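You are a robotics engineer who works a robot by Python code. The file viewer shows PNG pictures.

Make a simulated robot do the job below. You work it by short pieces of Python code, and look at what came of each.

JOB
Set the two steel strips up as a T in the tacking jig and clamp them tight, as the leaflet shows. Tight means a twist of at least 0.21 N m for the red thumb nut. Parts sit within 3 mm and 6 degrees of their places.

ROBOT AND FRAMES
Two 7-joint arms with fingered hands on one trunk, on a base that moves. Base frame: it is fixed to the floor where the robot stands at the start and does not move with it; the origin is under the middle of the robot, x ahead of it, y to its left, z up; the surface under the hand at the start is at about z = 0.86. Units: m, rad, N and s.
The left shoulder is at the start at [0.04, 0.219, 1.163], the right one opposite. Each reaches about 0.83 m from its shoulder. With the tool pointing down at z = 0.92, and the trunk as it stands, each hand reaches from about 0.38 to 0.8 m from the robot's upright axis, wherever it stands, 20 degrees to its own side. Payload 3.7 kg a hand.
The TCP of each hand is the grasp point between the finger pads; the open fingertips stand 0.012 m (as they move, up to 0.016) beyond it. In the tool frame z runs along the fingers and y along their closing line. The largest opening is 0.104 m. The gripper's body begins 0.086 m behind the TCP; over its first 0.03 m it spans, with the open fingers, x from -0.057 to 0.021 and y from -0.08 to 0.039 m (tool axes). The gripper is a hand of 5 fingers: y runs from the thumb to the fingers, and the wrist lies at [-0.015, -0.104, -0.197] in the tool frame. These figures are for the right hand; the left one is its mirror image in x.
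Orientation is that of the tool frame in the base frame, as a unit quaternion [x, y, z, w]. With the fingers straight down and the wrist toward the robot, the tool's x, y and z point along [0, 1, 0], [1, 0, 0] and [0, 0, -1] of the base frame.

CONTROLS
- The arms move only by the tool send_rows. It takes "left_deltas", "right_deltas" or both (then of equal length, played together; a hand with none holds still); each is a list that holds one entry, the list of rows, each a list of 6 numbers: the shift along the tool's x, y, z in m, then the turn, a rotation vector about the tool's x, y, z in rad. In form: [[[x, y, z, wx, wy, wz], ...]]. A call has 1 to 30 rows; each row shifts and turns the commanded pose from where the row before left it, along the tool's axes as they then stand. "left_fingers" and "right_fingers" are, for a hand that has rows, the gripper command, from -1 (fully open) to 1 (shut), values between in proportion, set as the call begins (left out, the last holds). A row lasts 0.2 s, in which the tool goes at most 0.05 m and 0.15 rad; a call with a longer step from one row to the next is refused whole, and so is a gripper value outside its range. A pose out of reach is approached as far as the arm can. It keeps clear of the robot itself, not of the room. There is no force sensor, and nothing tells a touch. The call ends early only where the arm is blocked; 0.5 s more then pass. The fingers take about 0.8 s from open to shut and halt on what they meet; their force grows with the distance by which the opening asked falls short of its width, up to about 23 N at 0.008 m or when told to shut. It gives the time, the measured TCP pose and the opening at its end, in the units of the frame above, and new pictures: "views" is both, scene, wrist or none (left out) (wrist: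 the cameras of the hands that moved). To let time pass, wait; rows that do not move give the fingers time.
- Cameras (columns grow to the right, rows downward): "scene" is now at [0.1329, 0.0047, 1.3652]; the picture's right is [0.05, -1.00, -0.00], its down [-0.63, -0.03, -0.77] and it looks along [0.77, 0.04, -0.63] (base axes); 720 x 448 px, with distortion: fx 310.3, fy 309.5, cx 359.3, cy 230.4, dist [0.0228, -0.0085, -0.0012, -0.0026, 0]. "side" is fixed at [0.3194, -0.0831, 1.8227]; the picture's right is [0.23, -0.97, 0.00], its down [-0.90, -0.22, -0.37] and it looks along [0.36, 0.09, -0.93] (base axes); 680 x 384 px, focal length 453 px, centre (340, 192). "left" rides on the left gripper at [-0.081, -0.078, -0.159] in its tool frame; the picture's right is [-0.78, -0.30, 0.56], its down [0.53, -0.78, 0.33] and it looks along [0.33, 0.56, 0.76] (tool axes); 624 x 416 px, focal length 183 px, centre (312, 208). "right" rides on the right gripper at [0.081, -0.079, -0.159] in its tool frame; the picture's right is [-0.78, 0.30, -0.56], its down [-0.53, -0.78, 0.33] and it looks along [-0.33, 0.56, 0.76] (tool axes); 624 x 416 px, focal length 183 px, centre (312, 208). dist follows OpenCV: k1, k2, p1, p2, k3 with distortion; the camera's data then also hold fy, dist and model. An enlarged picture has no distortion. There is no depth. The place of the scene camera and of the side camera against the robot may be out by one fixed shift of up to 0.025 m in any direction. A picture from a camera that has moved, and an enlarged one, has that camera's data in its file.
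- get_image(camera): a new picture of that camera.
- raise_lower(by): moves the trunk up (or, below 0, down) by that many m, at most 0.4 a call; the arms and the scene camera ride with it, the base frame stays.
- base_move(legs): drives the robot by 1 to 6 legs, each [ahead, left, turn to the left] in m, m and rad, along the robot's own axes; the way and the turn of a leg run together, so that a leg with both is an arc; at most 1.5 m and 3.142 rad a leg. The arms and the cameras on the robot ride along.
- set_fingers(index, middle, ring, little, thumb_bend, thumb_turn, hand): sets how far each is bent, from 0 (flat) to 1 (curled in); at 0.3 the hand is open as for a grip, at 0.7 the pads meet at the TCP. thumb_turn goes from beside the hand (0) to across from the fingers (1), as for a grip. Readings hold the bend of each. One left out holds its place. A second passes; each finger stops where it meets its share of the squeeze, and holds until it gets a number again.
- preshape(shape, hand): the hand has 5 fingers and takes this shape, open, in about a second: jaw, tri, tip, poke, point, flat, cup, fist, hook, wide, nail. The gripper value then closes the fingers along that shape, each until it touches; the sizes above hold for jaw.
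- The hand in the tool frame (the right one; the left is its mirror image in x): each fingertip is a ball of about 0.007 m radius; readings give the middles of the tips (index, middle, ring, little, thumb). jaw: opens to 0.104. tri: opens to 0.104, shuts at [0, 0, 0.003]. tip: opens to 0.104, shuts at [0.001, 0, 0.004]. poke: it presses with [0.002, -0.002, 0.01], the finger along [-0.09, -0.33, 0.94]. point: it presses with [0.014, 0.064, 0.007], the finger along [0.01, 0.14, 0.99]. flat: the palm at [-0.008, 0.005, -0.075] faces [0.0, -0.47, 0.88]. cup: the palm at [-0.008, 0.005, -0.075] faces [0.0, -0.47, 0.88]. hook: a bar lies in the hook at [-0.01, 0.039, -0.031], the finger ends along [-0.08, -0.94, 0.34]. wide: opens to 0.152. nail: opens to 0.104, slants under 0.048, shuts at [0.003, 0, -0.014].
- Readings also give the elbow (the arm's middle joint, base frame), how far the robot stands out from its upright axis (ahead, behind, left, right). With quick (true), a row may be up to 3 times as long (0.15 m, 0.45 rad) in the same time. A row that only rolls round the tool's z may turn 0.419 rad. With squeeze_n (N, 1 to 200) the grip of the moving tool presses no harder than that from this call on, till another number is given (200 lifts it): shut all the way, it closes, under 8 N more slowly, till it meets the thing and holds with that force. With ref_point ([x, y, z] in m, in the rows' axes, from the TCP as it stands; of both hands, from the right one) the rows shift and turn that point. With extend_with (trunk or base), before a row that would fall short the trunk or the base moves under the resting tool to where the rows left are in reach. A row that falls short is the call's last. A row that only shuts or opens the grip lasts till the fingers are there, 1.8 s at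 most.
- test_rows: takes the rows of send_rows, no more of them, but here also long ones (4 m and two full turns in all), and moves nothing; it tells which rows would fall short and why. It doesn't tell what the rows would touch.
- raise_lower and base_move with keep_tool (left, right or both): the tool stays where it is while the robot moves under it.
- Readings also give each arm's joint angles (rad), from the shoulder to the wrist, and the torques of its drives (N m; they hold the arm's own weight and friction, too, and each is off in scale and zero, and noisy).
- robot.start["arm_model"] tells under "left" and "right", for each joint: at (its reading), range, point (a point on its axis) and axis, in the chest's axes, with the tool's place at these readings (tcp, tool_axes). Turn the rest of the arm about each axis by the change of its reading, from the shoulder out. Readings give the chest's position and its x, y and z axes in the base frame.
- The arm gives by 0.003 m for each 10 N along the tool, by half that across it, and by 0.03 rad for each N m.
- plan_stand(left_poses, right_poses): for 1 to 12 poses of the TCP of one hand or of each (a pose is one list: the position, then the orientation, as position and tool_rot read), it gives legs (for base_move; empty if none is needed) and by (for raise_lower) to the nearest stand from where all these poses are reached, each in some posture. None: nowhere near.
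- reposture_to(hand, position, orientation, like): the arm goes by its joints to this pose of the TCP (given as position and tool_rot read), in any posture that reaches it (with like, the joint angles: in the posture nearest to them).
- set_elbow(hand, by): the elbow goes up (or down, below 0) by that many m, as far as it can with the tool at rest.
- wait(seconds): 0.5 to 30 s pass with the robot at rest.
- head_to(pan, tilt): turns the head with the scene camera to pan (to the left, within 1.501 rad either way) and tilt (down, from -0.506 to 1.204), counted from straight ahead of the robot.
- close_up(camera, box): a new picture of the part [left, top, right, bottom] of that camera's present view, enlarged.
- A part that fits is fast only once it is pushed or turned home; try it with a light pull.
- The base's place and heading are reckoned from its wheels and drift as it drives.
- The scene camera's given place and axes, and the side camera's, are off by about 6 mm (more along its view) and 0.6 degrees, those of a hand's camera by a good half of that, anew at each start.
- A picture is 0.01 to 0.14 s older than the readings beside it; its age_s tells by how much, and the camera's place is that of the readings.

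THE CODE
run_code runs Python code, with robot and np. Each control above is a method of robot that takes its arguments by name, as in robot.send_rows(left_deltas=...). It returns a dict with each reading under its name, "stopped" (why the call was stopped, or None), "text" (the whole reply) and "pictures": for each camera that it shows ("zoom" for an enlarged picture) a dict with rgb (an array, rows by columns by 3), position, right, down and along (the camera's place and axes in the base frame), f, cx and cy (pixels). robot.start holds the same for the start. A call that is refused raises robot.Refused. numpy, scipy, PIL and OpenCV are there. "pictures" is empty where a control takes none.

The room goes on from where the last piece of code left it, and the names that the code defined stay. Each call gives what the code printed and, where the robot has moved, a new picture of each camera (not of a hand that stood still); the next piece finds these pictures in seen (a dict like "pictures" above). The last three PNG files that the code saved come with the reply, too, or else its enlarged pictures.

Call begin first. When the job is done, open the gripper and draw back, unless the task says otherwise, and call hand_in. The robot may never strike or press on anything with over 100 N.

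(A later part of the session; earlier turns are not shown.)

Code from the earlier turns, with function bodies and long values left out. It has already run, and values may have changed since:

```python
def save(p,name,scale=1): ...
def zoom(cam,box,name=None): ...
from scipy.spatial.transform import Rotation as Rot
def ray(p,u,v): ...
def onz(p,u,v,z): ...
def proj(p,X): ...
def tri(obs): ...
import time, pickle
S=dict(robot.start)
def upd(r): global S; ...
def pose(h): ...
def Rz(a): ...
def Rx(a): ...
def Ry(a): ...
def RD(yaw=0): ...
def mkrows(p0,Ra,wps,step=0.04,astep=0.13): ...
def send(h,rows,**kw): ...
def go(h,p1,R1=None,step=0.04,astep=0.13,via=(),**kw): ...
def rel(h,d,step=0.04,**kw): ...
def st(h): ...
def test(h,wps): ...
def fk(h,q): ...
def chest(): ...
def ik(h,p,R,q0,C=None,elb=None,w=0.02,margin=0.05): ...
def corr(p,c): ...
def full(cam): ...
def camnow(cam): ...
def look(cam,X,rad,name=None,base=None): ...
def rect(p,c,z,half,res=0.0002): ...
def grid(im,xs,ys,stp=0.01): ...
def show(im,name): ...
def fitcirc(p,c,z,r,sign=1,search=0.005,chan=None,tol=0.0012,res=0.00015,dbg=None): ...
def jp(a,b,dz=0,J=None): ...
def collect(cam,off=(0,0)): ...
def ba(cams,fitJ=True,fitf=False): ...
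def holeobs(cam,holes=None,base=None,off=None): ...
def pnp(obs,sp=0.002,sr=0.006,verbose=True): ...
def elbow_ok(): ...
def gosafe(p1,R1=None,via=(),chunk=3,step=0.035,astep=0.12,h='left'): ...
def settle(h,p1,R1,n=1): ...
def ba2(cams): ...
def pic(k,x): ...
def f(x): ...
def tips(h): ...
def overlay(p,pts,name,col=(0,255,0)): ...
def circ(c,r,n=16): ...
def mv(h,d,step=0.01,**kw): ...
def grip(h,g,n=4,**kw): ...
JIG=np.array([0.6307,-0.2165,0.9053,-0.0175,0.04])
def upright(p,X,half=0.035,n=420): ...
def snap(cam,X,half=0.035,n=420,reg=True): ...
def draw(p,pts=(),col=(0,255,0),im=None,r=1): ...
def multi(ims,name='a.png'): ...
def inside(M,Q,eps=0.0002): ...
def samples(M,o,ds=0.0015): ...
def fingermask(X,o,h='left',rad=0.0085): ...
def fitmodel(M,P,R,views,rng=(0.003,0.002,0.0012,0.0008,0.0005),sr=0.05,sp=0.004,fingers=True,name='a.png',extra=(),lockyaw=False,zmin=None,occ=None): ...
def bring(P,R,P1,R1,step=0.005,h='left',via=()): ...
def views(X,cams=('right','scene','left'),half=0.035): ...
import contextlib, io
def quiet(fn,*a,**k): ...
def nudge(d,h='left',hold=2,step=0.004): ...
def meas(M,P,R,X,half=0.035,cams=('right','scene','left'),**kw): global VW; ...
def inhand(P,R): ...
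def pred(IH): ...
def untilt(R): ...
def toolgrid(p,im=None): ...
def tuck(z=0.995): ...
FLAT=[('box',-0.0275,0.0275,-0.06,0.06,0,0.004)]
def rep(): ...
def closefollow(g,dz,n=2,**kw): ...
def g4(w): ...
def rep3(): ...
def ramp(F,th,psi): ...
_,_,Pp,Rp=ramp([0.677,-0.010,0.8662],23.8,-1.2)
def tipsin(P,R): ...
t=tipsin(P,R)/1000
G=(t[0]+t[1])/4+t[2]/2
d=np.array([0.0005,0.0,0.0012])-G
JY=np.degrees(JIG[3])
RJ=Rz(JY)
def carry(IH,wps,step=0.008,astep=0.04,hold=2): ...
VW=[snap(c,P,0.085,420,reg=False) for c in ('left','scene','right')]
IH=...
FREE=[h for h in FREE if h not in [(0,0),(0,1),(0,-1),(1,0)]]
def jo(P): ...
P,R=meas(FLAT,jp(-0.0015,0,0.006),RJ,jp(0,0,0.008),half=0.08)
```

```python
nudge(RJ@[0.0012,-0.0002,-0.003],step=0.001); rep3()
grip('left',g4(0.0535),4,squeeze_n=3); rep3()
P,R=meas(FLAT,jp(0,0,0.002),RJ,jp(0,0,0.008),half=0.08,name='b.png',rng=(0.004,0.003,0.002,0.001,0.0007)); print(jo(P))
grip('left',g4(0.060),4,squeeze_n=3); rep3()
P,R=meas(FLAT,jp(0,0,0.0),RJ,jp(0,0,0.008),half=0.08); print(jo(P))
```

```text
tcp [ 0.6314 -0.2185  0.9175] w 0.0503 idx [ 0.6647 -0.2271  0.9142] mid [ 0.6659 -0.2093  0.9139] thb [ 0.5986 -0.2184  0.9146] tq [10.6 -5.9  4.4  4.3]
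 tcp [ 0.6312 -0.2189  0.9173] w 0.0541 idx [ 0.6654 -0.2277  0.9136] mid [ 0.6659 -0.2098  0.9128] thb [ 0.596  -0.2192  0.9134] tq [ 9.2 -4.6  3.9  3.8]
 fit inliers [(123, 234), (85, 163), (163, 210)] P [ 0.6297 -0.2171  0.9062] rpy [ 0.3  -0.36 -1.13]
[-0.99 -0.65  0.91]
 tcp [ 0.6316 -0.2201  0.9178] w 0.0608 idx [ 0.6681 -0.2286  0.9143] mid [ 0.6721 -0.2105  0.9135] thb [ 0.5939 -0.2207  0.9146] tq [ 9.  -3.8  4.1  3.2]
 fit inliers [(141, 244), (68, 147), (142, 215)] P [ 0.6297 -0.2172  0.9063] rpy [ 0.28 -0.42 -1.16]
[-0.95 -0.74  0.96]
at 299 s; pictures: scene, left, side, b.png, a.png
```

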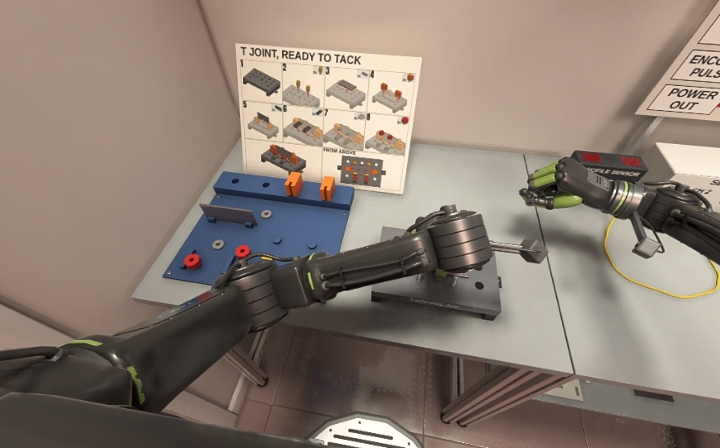

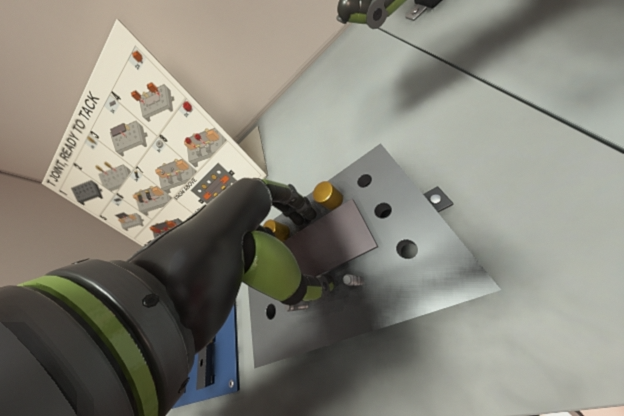

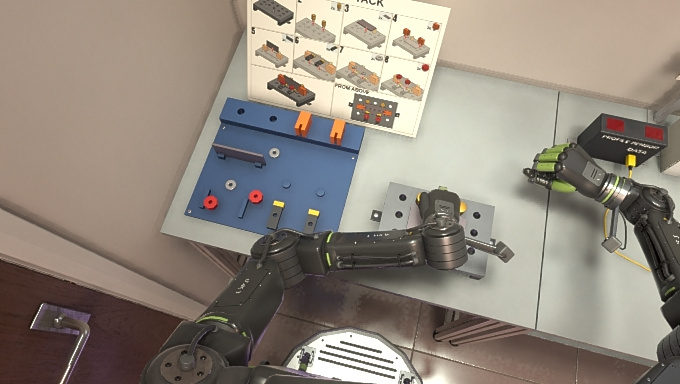

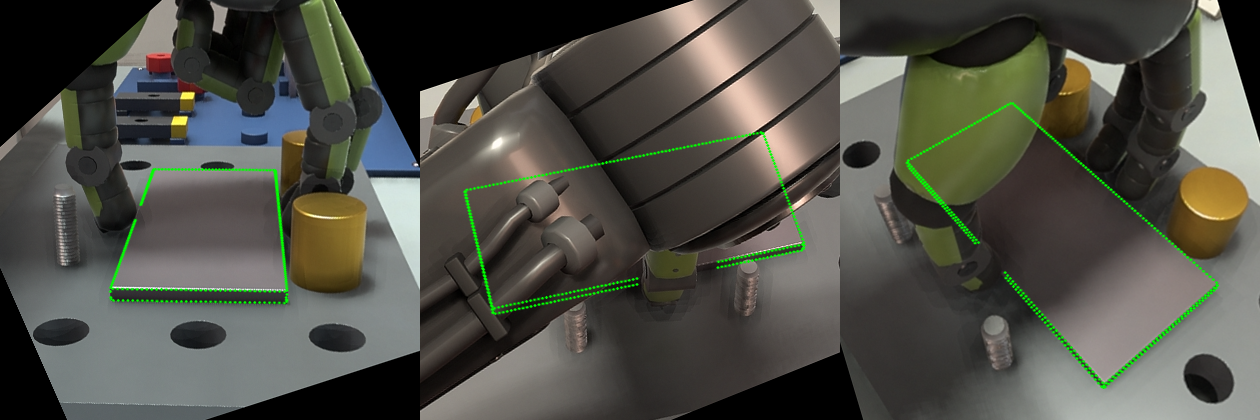

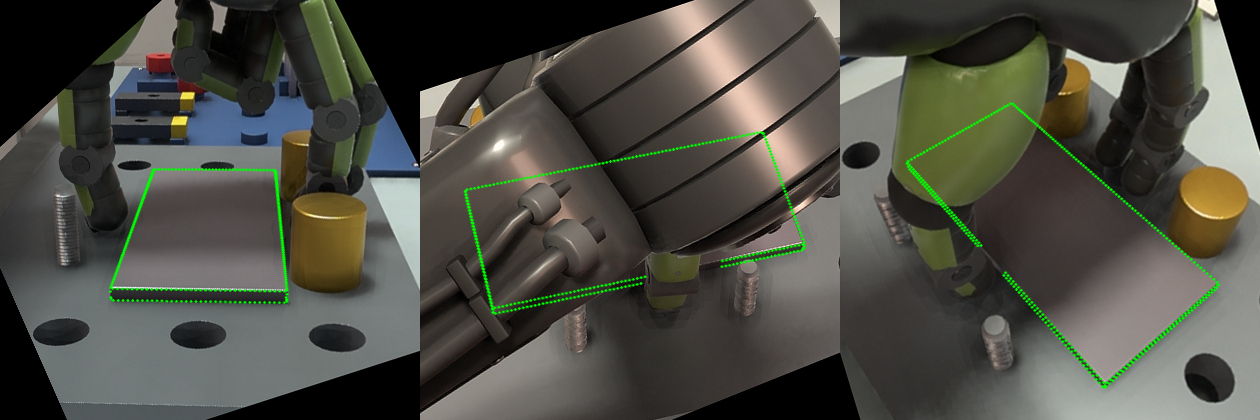

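```python
nudge([0,0,0.0018]); nudge(RJ@[0.006,0.0005,0],step=0.001); rep3()
P,R=meas(FLAT,P,R,jp(0,0,0.008),half=0.08,name=None); print(jo(P))
nudge(RJ@[-0.004,0,0.001]); mv('left',[0,0,0.06],step=0.015)
gosafe([0.70,-0.10,1.0],RD(-10),chunk=4)
VW=quiet(views,jp(0,0,0.004),('right','scene','left','side'),0.085)
P,R=fitmodel(FLAT,P,R,VW,fingers=False); print(jo(P))
im,xs,ys=rect(VW[1],jp(0,0),JIG[2]+0.004,(0.07,0.09),0.0002); show(draw(dict(VW[1],rgb=im)),'b.png')
```

```text
tcp [ 0.6376 -0.2181  0.9169] w 0.0604 idx [ 0.6741 -0.2266  0.9132] mid [ 0.6743 -0.2089  0.9133] thb [ 0.5983 -0.2185  0.9136] tq [10.3 -4.6  4.5  4. ]
 fit inliers [(157, 221), (84, 195), (157, 222)] P [ 0.6304 -0.2171  0.9062] rpy [ 0.32 -0.89 -1.  ]
[-0.3  -0.56  0.93]
 fit inliers [(111, 202), (303, 344), (267, 353), (292, 354)] P [ 0.6312 -0.2168  0.9052] rpy [-0.29 -0.19 -1.  ]
[ 0.48 -0.3  -0.09]
at 306 s; pictures: scene, left, side, a.png, b.png
```

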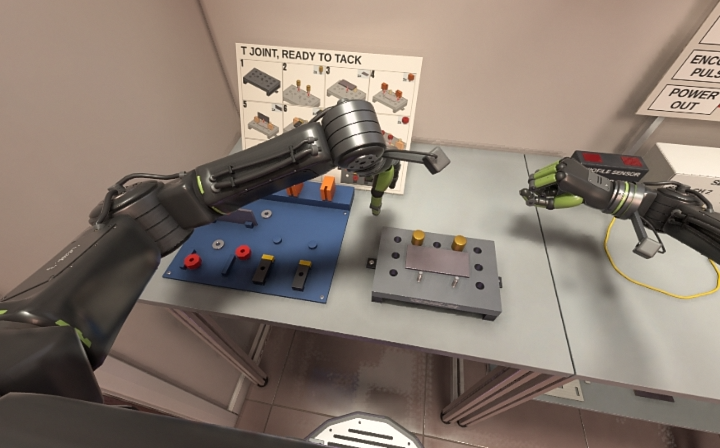

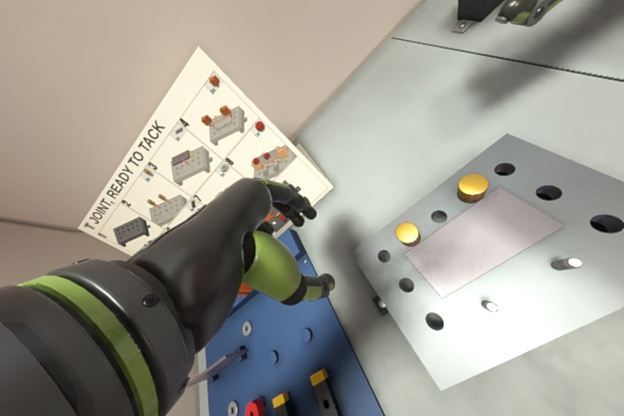

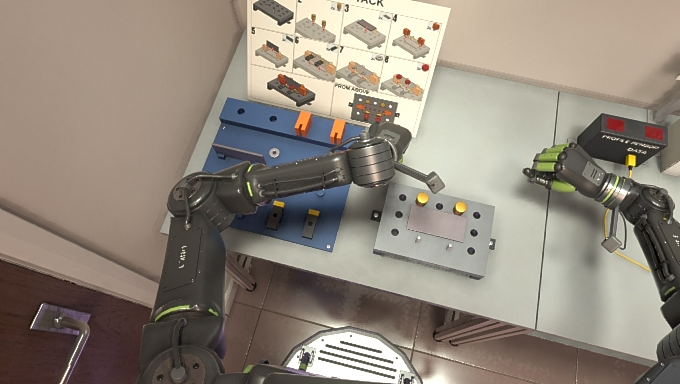

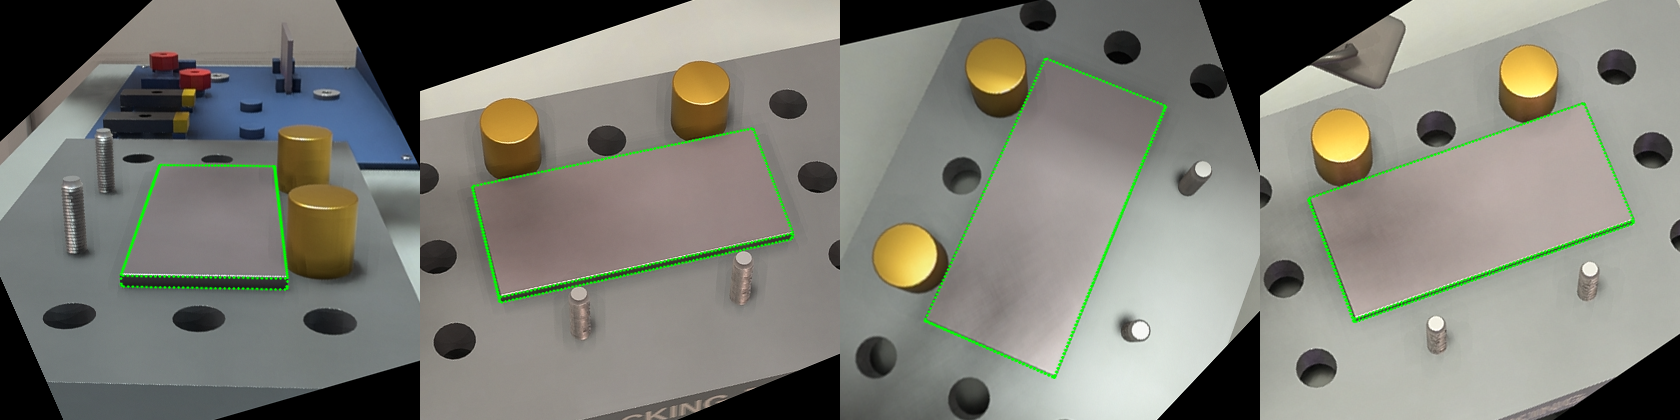

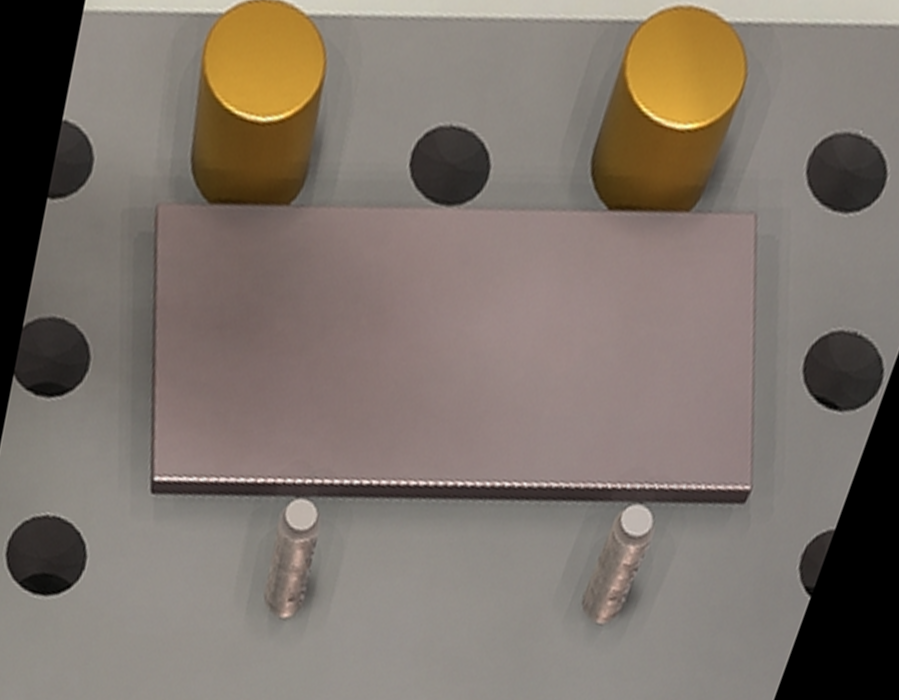

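```python
FREE.append((1,0))
STUD=[('cyl',0,0,0.004,0,0.0295),('cir',0,0,0.003,0.0305)]
SP={}
for nm,b_ in (('L',0.032),('R',-0.032)):
    X=jp(-0.048,b_); vs=quiet(views,X+[0,0,0.015],('right','scene','left','side'),0.025)
    SP[nm],_=fitmodel(STUD,X,np.eye(3),vs,fingers=False,sr=0.002,lockyaw=True,name='a.png' if nm=='L' else 'b.png'); print(jo(SP[nm]))
st('left'); tuck(1.01); st('left')
```

```text
fit inliers [(37, 65), (46, 59), (71, 79), (61, 73)] P [ 0.5832 -0.1837  0.903 ] rpy [-0.08  0.05 -0.  ]
[-48.07  31.98  -2.35]
 fit inliers [(32, 55), (51, 62), (58, 73), (66, 74)] P [ 0.582  -0.2476  0.9028] rpy [0.01 0.03 0.  ]
[-48.1  -31.92  -2.49]
left p [ 0.7011 -0.0971  0.999 ] rpy [ -0.09   0.07 -10.14] w 0.0595 q [ 1.1   0.42 -1.11  1.86  0.64 -1.58  1.  ] elb [0.4993, 0.2, 1.1039] t 306.3
left p [ 0.7011 -0.0973  0.9988] rpy [ -0.18   0.15 -10.14] w 0.0595 q [ 0.75  0.13 -0.64  1.86  0.27 -1.8   0.56] elb [0.4568, 0.1141, 1.0137] t 307.5
at 308 s; pictures: scene, side, a.png, b.png
```

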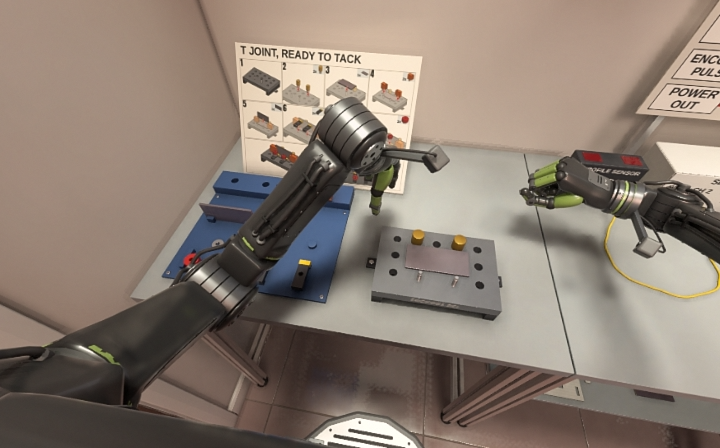

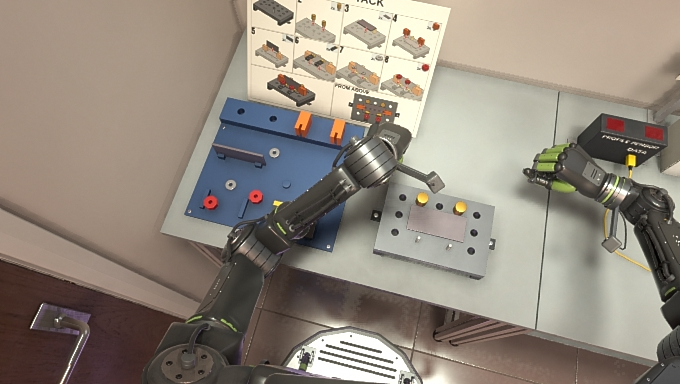

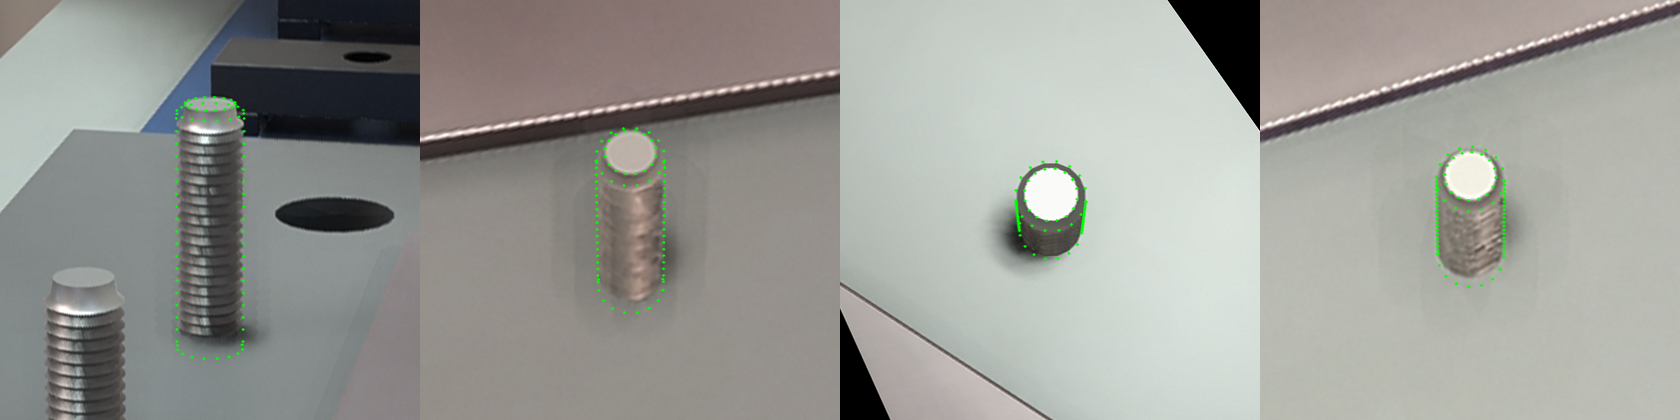

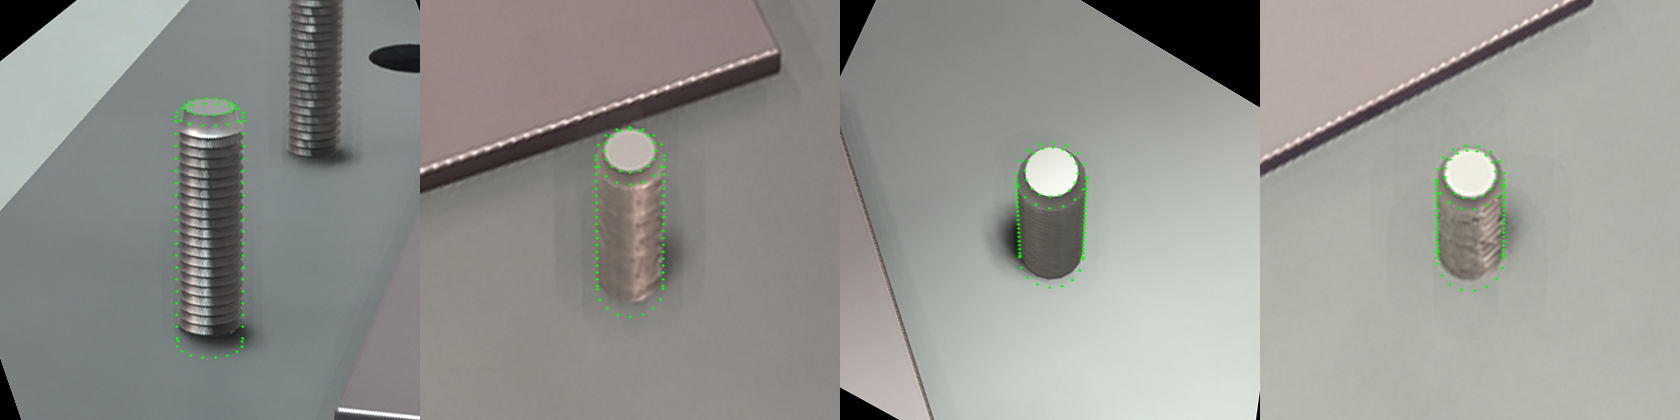

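```python
SP={'L':jp(-0.0481,0.032),'R':jp(-0.0481,-0.0319)}
STUD=[('cyl',0,0,0.004,0,0.0255),('cyl',0,0,0.003,0.0255,0.028)]
def blockmodel(xb=-0.012,xs=0.019,xf=0.032,w=0.012,s=0.003,h=0.040,u=0.005,peg=True):
    M=[('box',xb,xs,-w,w,0,h,0),('box',xs-0.001,xf,s,w,u,h,0),('box',xs-0.001,xf,-w,-s,u,h,0)]
    top=[(xb,-w),(xf,-w),(xf,-s),(xs,-s),(xs,s),(xf,s),(xf,w),(xb,w)]
    for i in range(8): M.append(('seg',top[i]+(h,),top[(i+1)%8]+(h,)))
    for y in (-w,w):
        M+=[('seg',(xb,y,0),(xb,y,h)),('seg',(xb,y,0),(xs,y,0)),('seg',(xs,y,0),(xs,y,u)),('seg',(xs,y,u),(xf,y,u)),('seg',(xf,y,u),(xf,y,h))]
    for y in (-s,s): M+=[('seg',(xf,y,u),(xf,y,h)),('seg',(xf,y,u),(xf,np.sign(y)*w,u)),('seg',(xs,y,u),(xs,y,h))]
    M.append(('seg',(xb,-w,0),(xb,w,0)))
    if peg: M.append(('cyl',0,0,0.0077,-0.0162,0))
    return M
BLK=blockmodel(); BLK0=blockmodel(peg=False)
grip('left',g4(0.060),2,squeeze_n=12)
gosafe([0.793,0.116,0.955],RD(-1),via=[([0.76,0.08,1.0],RD(-1))],chunk=3); nudge([0,0,0]); st('left')
Q=np.array([0.803,0.116,0.887]); VW=[snap(c,Q+[-0.01,0,0.02],0.04,420,reg=False) for c in ('left','scene','right')]
P,R=fitmodel(BLK0,Q,Rz(179),VW[:2],sr=0.02,name='a.png')
Q=np.array([0.802,0.036,0.887]); VW=[snap(c,Q+[-0.01,0,0.02],0.04,420,reg=False) for c in ('left','scene','right')]
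PB1,RB1=fitmodel(BLK0,Q,Rz(179),VW,sr=0.02,name='b.png')
```

```text
left p [0.7913 0.116  0.9558] rpy [-0.24  0.08 -0.81] w 0.0594 q [ 0.72  0.48 -0.4   1.55  0.48 -1.44  0.34] elb [0.4309, 0.2221, 1.0294] t 312.3
 fit inliers [(186, 220), (197, 238)] P [0.8024 0.1166 0.8895] rpy [ -1.09   1.13 175.4 ]
 fit inliers [(206, 246), (239, 287), (86, 165)] P [0.7999 0.0357 0.8899] rpy [ -0.27   0.5  179.51]
at 312 s; pictures: scene, left, side, a.png, b.png
```

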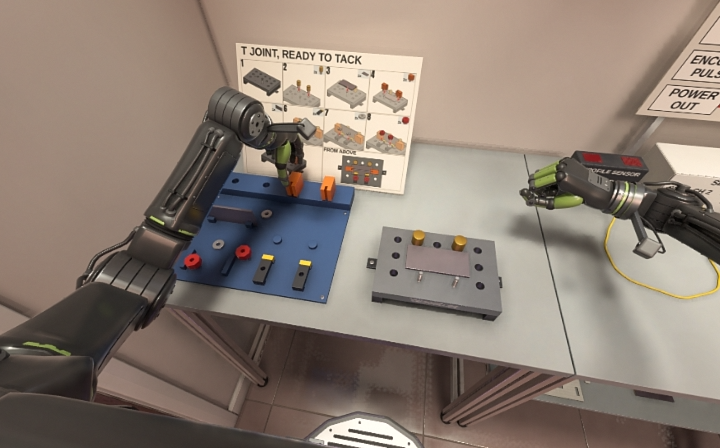

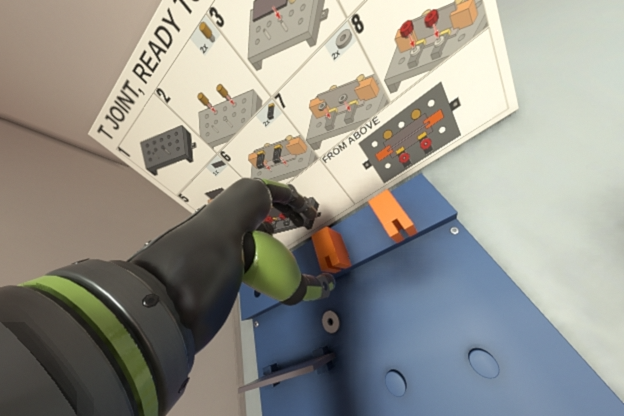

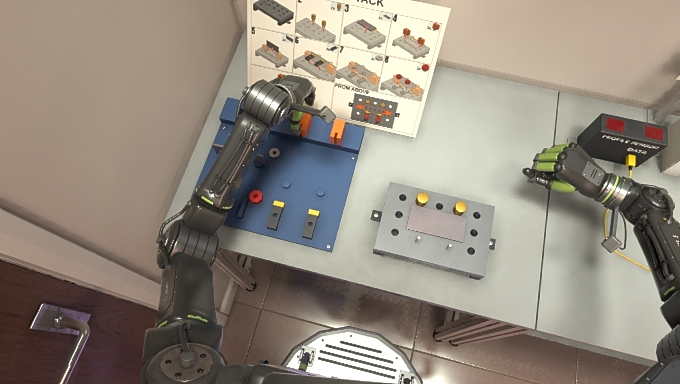

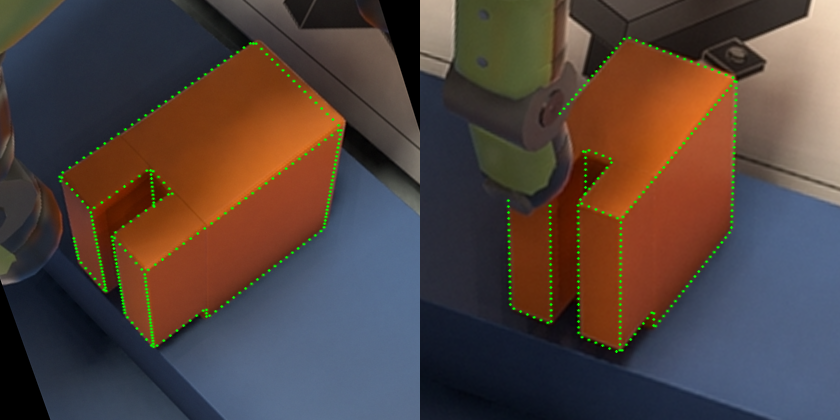

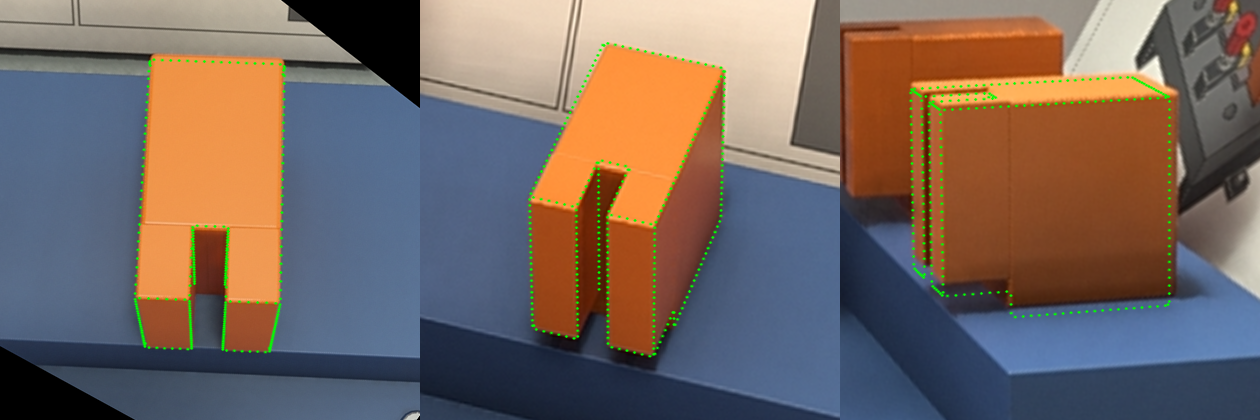

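```python
Cg=P+R@[0.0095,0,0]; Pg=np.array([Cg[0],Cg[1]+0.0002,0.916]); print(Pg)
go('left',Pg+[0,0,0.02],RD(-4.3),step=0.012); nudge([0,0,0]); nudge(Pg-pose('left')[0],step=0.007); e=Pg-pose('left')[0]
if np.linalg.norm(e)>0.0012: nudge(e*0.7)
rep3()
for w,f_ in ((0.046,5),(0.042,6),(0.037,13)): grip('left',g4(w),3,squeeze_n=f_)
rep3()
mv('left',[0,0,0.022],step=0.003); nudge([0,0,0.02],step=0.008); rep3()
Q=P+[0,0,0.042]; VW=[snap(c,Q+[-0.01,0,0.015],0.045,420,reg=False) for c in ('left','scene','right')]
P,R=fitmodel(BLK,Q,R,VW[:2],sr=0.04,name='a.png'); show(VW[2]['rgb'],'b.png')
```

```text
[0.7929 0.1176 0.916 ]
 tcp [0.7929 0.1197 0.9164] w 0.0594 idx [0.8285 0.1083 0.9127] mid [0.8301 0.1251 0.9131] thb [0.7555 0.1226 0.9129] tq [12.5  3.7  4.6  4.7]
 tcp [0.7931 0.1185 0.9172] w 0.039 idx [0.8192 0.1073 0.9131] mid [0.8212 0.1244 0.914 ] thb [0.7682 0.1209 0.9139] tq [11.2  3.5  4.1  4.9]
 tcp [0.7929 0.1162 0.9571] w 0.0389 idx [0.8179 0.1049 0.9534] mid [0.8194 0.123  0.9529] thb [0.7653 0.1181 0.9533] tq [13.   3.2  4.8  5.1]
 fit inliers [(47, 100), (57, 113)] P [0.8005 0.1138 0.9307] rpy [  3.46  -0.94 176.9 ]
at 323 s; pictures: scene, left, side, a.png, b.png
```

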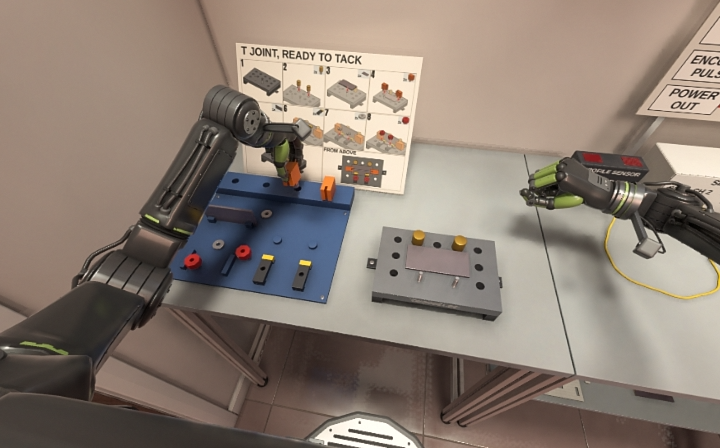

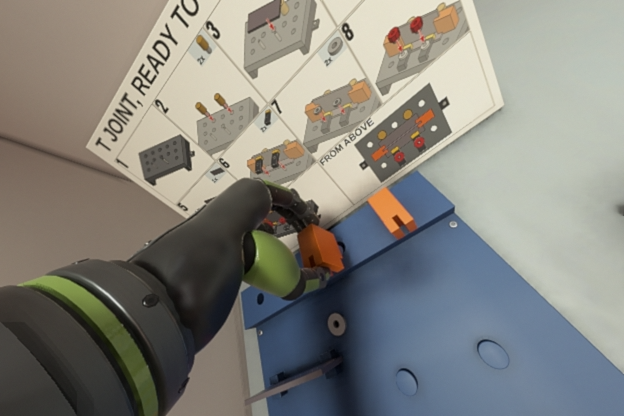

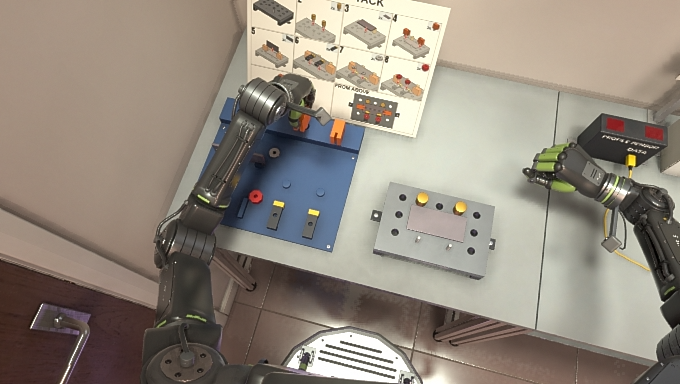

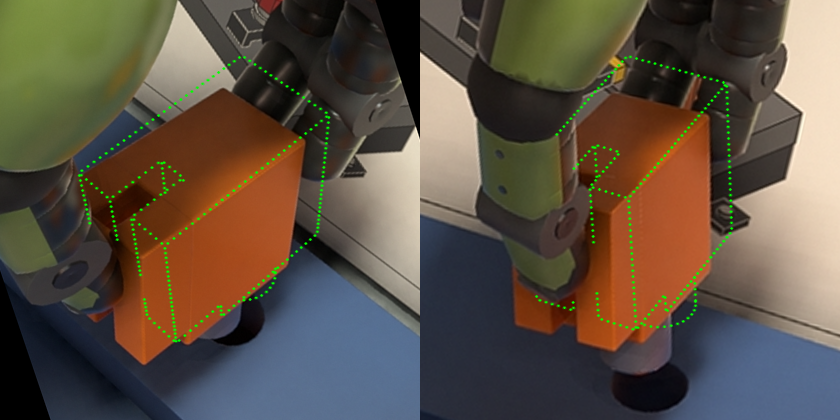

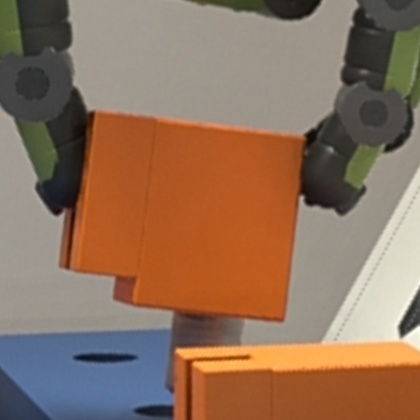

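```python
WIDE=(0.006,0.004,0.003,0.002,0.0012,0.0008,0.0005)
P,R=fitmodel(BLK,np.array([0.7985,0.115,0.921]),Ry(7)@Rz(176),VW,sr=0.1,name='a.png',rng=WIDE); print(tipsin(P,R).round(1))
upd(robot.wait(seconds=2)); VW=[snap(c,P+[-0.01,0,0.015],0.045,420,reg=False) for c in ('left','scene','right')]
P,R=fitmodel(BLK,P,R,VW,sr=0.1,name='b.png'); print(tipsin(P,R).round(1)); rep3()
```

```text
fit inliers [(106, 194), (128, 182), (85, 170)] P [0.792  0.1151 0.9244] rpy [  5.1   -7.98 176.14]
[[-22.2  11.3  31.6]
 [-22.6  -6.8  32.7]
 [ 30.6   1.   24.9]]
 fit inliers [(119, 202), (120, 192), (116, 161)] P [0.7926 0.1138 0.9219] rpy [  6.44  -7.71 175.94]
[[-22.4  10.7  34. ]
 [-22.1  -6.5  35.8]
 [ 33.    1.   27.8]]
 tcp [0.7928 0.1161 0.957 ] w 0.0392 idx [0.819  0.1051 0.9536] mid [0.8198 0.1224 0.9535] thb [0.7638 0.118  0.9538] tq [13.4  3.1  4.9  5.1]
at 325 s; pictures: scene, side, a.png, b.png
```

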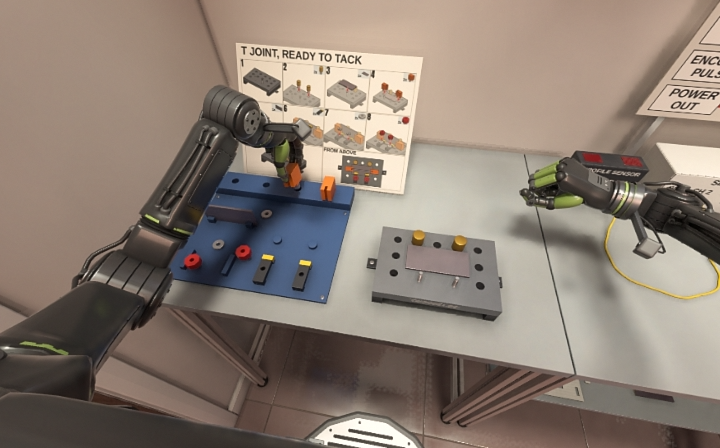

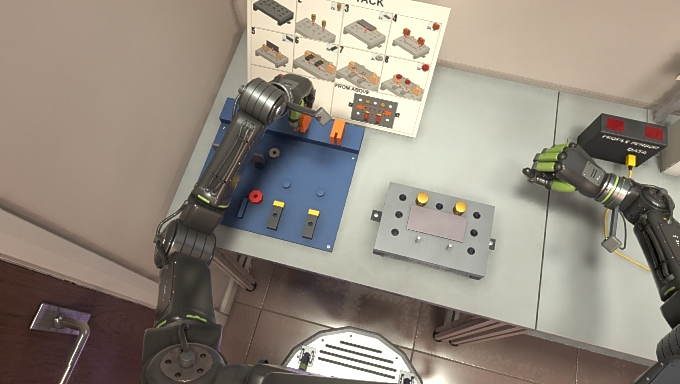

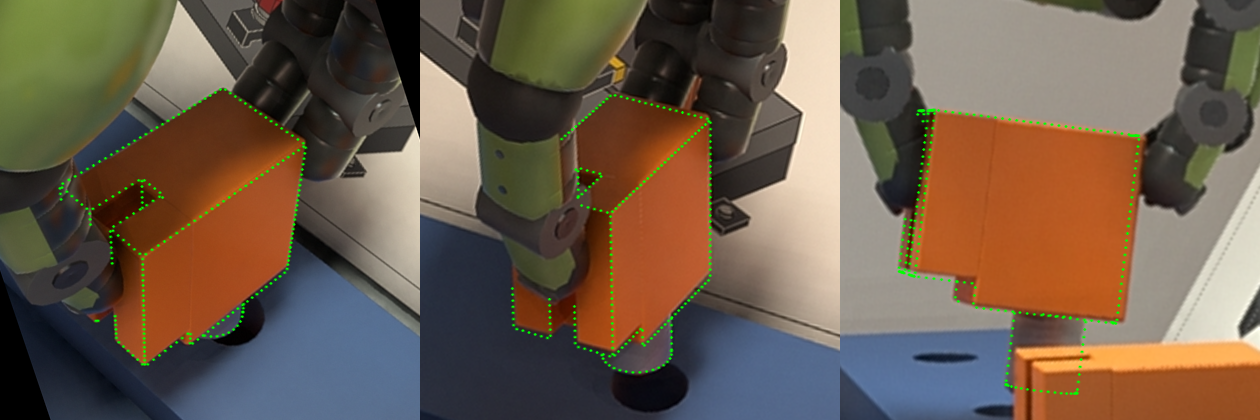

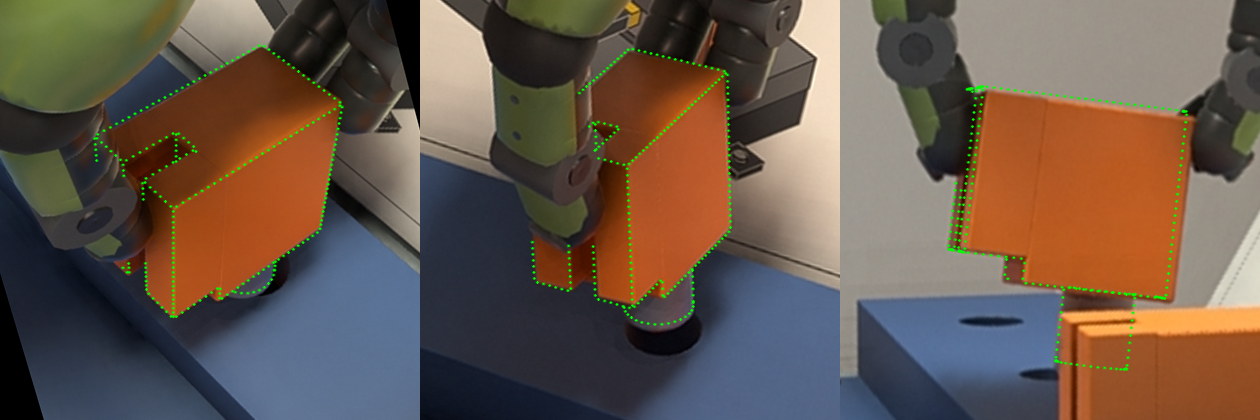

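```python
IH=inhand(P,R); H=jp(0,-0.08); RB=Rz(90+JY)
carry(IH,[(P+[-0.02,-0.01,0.04],Rz(176))],step=0.012,hold=0)
carry(IH,[([0.70,-0.10,0.965],Rz(120))],step=0.025,astep=0.09,hold=0); st('left')
carry(IH,[([0.64,-0.25,0.965],RB),(H+[0,0,0.045],RB),(H+[0,0,0.032],RB)],step=0.02,astep=0.09); st('left')
FREE.remove((0,-2))
P,R=pred(IH); P,R=meas(BLK,P,R,H+[0,0.008,0.035],half=0.05,extra=circ(H,0.008),rng=WIDE,sr=0.1); print((P-H)*1000)
```

```text
left p [ 0.6986 -0.0992  0.9997] rpy [  6.25  -8.09 -61.62] w 0.0364 q [ 0.76  0.38 -0.62  1.83  0.93 -1.37 -0.25] elb [0.4439, 0.1902, 1.0277] t 329.3
left p [ 0.631  -0.2919  0.9699] rpy [  6.57  -7.93 -91.95] w 0.0385 q [ 0.89  0.02 -0.93  1.52  1.06 -1.26 -0.53] elb [0.4826, 0.074, 1.0437] t 332.2
 fit inliers [(83, 87), (145, 204), (160, 218)] P [ 0.6284 -0.299   0.9335] rpy [ 2.32  0.6  89.62]
[-0.9156 -2.5402 28.1556]
at 332 s; pictures: scene, left, side, a.png
```

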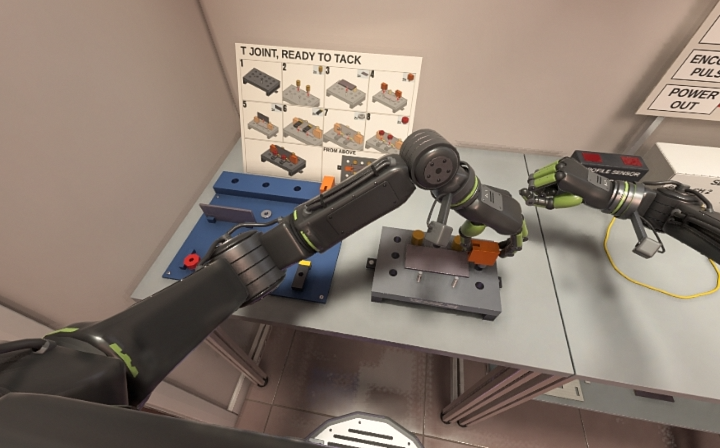

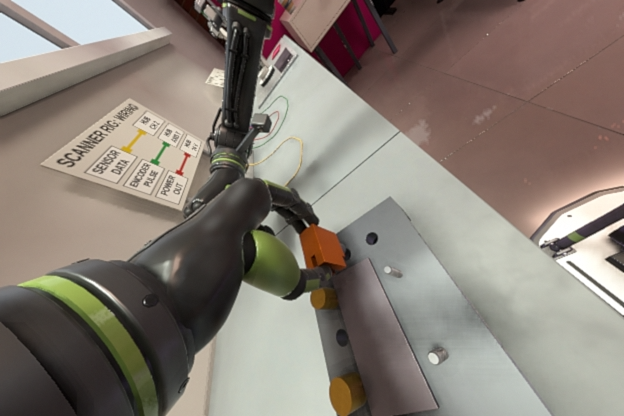

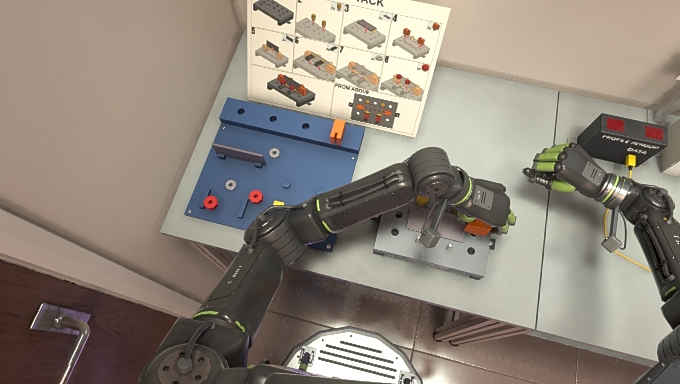

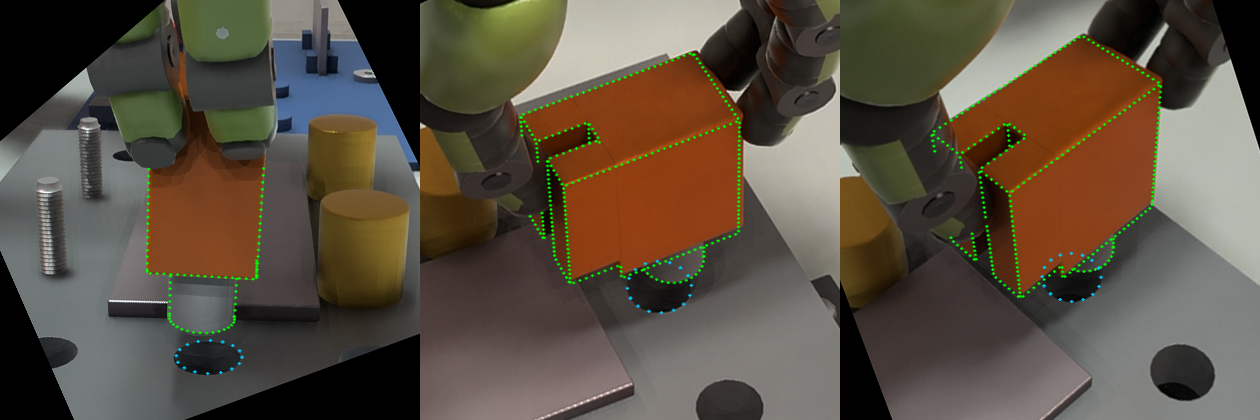

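```python
def score(M,P,R,views):
    buf=io.StringIO()
    with contextlib.redirect_stdout(buf): P2,R2=fitmodel(M,P,R,views,name=None,rng=(0.0015,0.0008,0.0005),sr=0.1)
    v=eval(buf.getvalue().split('inliers')[1].split('P')[0]); return sum(a for a,b in v)-0.5*sum(b-a for a,b in v),P2,R2
def tune(fn,D,steps,P,R,views,rounds=2):
    best,P,R=score(fn(**D),P,R,views); print(best)
    for it in range(rounds):
        for k,s in steps.items():
            for sg in (1,-1):
                while True:
                    D2=dict(D);D2[k]=round(D[k]+sg*s,5); sc,P2,R2=score(fn(**D2),P,R,views)
                    if sc>best+1.5: best,P,R,D=sc,P2,R2,D2
                    else: break
        print(best,D)
    return D,P,R
t0=time.time()
DB,P,R=tune(blockmodel,dict(xb=-0.013,xs=0.019,xf=0.032,w=0.012,s=0.003,h=0.039,u=0.005),dict(h=0.001,xb=0.001,xs=0.0005,xf=0.0005,u=0.0005,s=0.0003),P,R,VW)
BLK=blockmodel(**DB);BLK0=blockmodel(**DB,peg=False)
P,R=fitmodel(BLK,P,R,VW,extra=circ(H,0.008),sr=0.1); print((P-H)*1000,tipsin(P,R).round(1),time.time()-t0)
```

```text
274.0
346.0 {'xb': -0.012, 'xs': 0.0195, 'xf': 0.032, 'w': 0.012, 's': 0.003, 'h': 0.04, 'u': 0.0055}
346.0 {'xb': -0.012, 'xs': 0.0195, 'xf': 0.032, 'w': 0.012, 's': 0.003, 'h': 0.04, 'u': 0.0055}
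 fit inliers [(82, 88), (150, 209), (169, 226)] P [ 0.6284 -0.299   0.9334] rpy [ 2.33  0.58 89.63]
[-0.9203 -2.53   28.15  ] [[-19.4   7.2  34.5]
 [-19.8 -10.3  37.5]
 [ 34.6  -2.7  30. ]] 6.857421159744263
at 332 s; pictures: a.png
```

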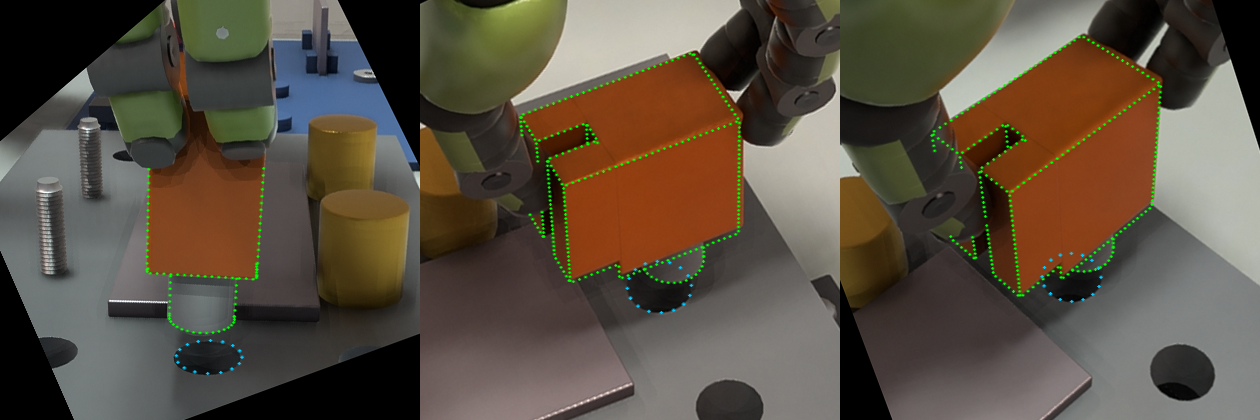

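```python
def servo(M,P,R,tipL,T,X,half,tol=0.0003,n=4,**kw):
    """bring the model point tipL to T by shifts"""
    for i in range(n):
        e=T-(P+R@tipL)
        if np.linalg.norm(e[:2])<tol and abs(e[2])<0.0012: break
        g=1.0 if np.linalg.norm(e[:2])>0.001 else 0.7
        nudge(e*[g,g,1]); P,R=quiet(meas,M,P+e,R,X,half=half,**kw); print('  tip err',((P+R@tipL-T)*1000).round(2),'rpy',Rot.from_matrix(R).as_euler('xyz',degrees=True).round(1))
    return P,R
P1=H+[0,0,0.020]; bring(P,R,P1,RB,step=0.004); nudge([0,0,0])
P,R=meas(BLK,P1,RB,H+[0,0.008,0.03],half=0.05,extra=circ(H,0.008))
P,R=servo(BLK,P,R,np.array([0,0,-0.016]),H+[0,0,0.002],H+[0,0.008,0.03],0.05,n=3,extra=circ(H,0.008)); print(tipsin(P,R).round(1))
```

```text
fit inliers [(82, 106), (151, 210), (154, 222)] P [ 0.6269 -0.2958  0.9246] rpy [ 0.19  0.2  88.81]
  tip err [0.98 1.02 0.71] rpy [ 0.1 -0.  88.9]
  tip err [-0.45 -1.15 -0.3 ] rpy [ 0.1 -0.  88.9]
  tip err [-0.47  0.3  -0.72] rpy [-0.1  0.1 88.8]
[[-20.2   7.7  34.9]
 [-20.6  -9.8  37.9]
 [ 33.8  -2.3  30.8]]
at 336 s; pictures: scene, left, side, a.png
```

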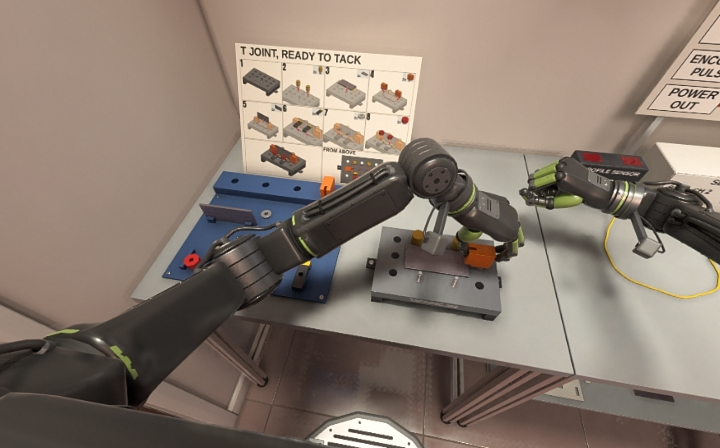

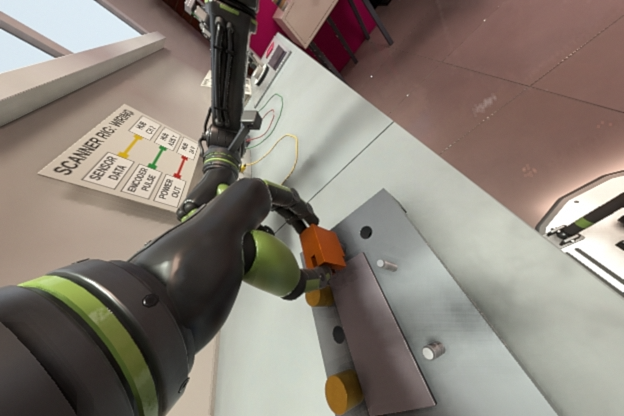

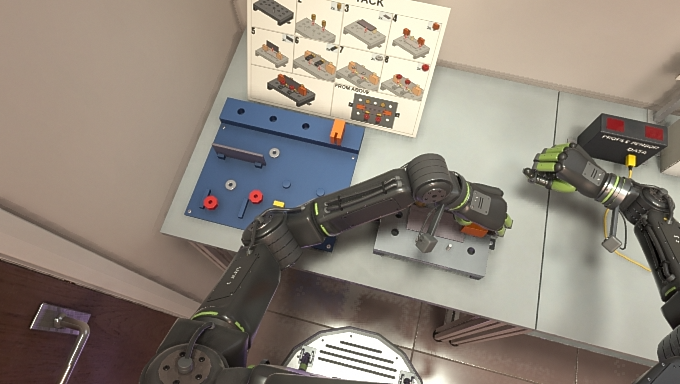

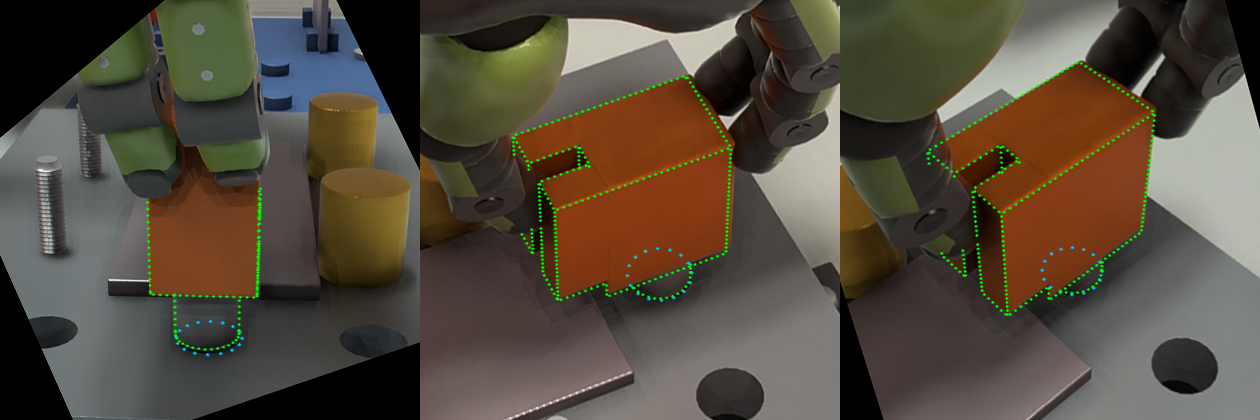

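```python
def insertpeg(M,P,R,H,X,half,seat=0.0015,**kw):
    e=H-(P+R@[0,0,-0.016]); nudge([e[0]*0.5,e[1]*0.5,-0.008],step=0.0015)
    P,R=meas(M,P+[0,0,-0.008],R,X,half=half,zmin=JIG[2],name='b.png',**kw); print('off',(P-H)*1000)
    if P[2]-H[2]<0.0135:
        e=H-P; nudge([e[0]*.7,e[1]*.7,e[2]-seat],step=0.002); P,R=meas(M,H,R,X,half=half,zmin=JIG[2]-0.0005,rng=(0.004,0.003,0.002,0.001,0.0006),**kw); print('off',(P-H)*1000)
    return P,R
P,R=insertpeg(BLK,P,R,H,H+[0,0.008,0.022],0.045)
```

```text
fit inliers [(66, 88), (138, 213), (152, 222)] P [ 0.6295 -0.2966  0.9152] rpy [-0.17  0.56 88.64]
off [ 0.205  -0.1071  9.9046]
 fit inliers [(46, 67), (117, 224), (152, 230)] P [ 0.6291 -0.2974  0.9098] rpy [-1.   -0.3  87.49]
off [-0.2324 -0.9283  4.4929]
at 340 s; pictures: scene, left, side, b.png, a.png
```

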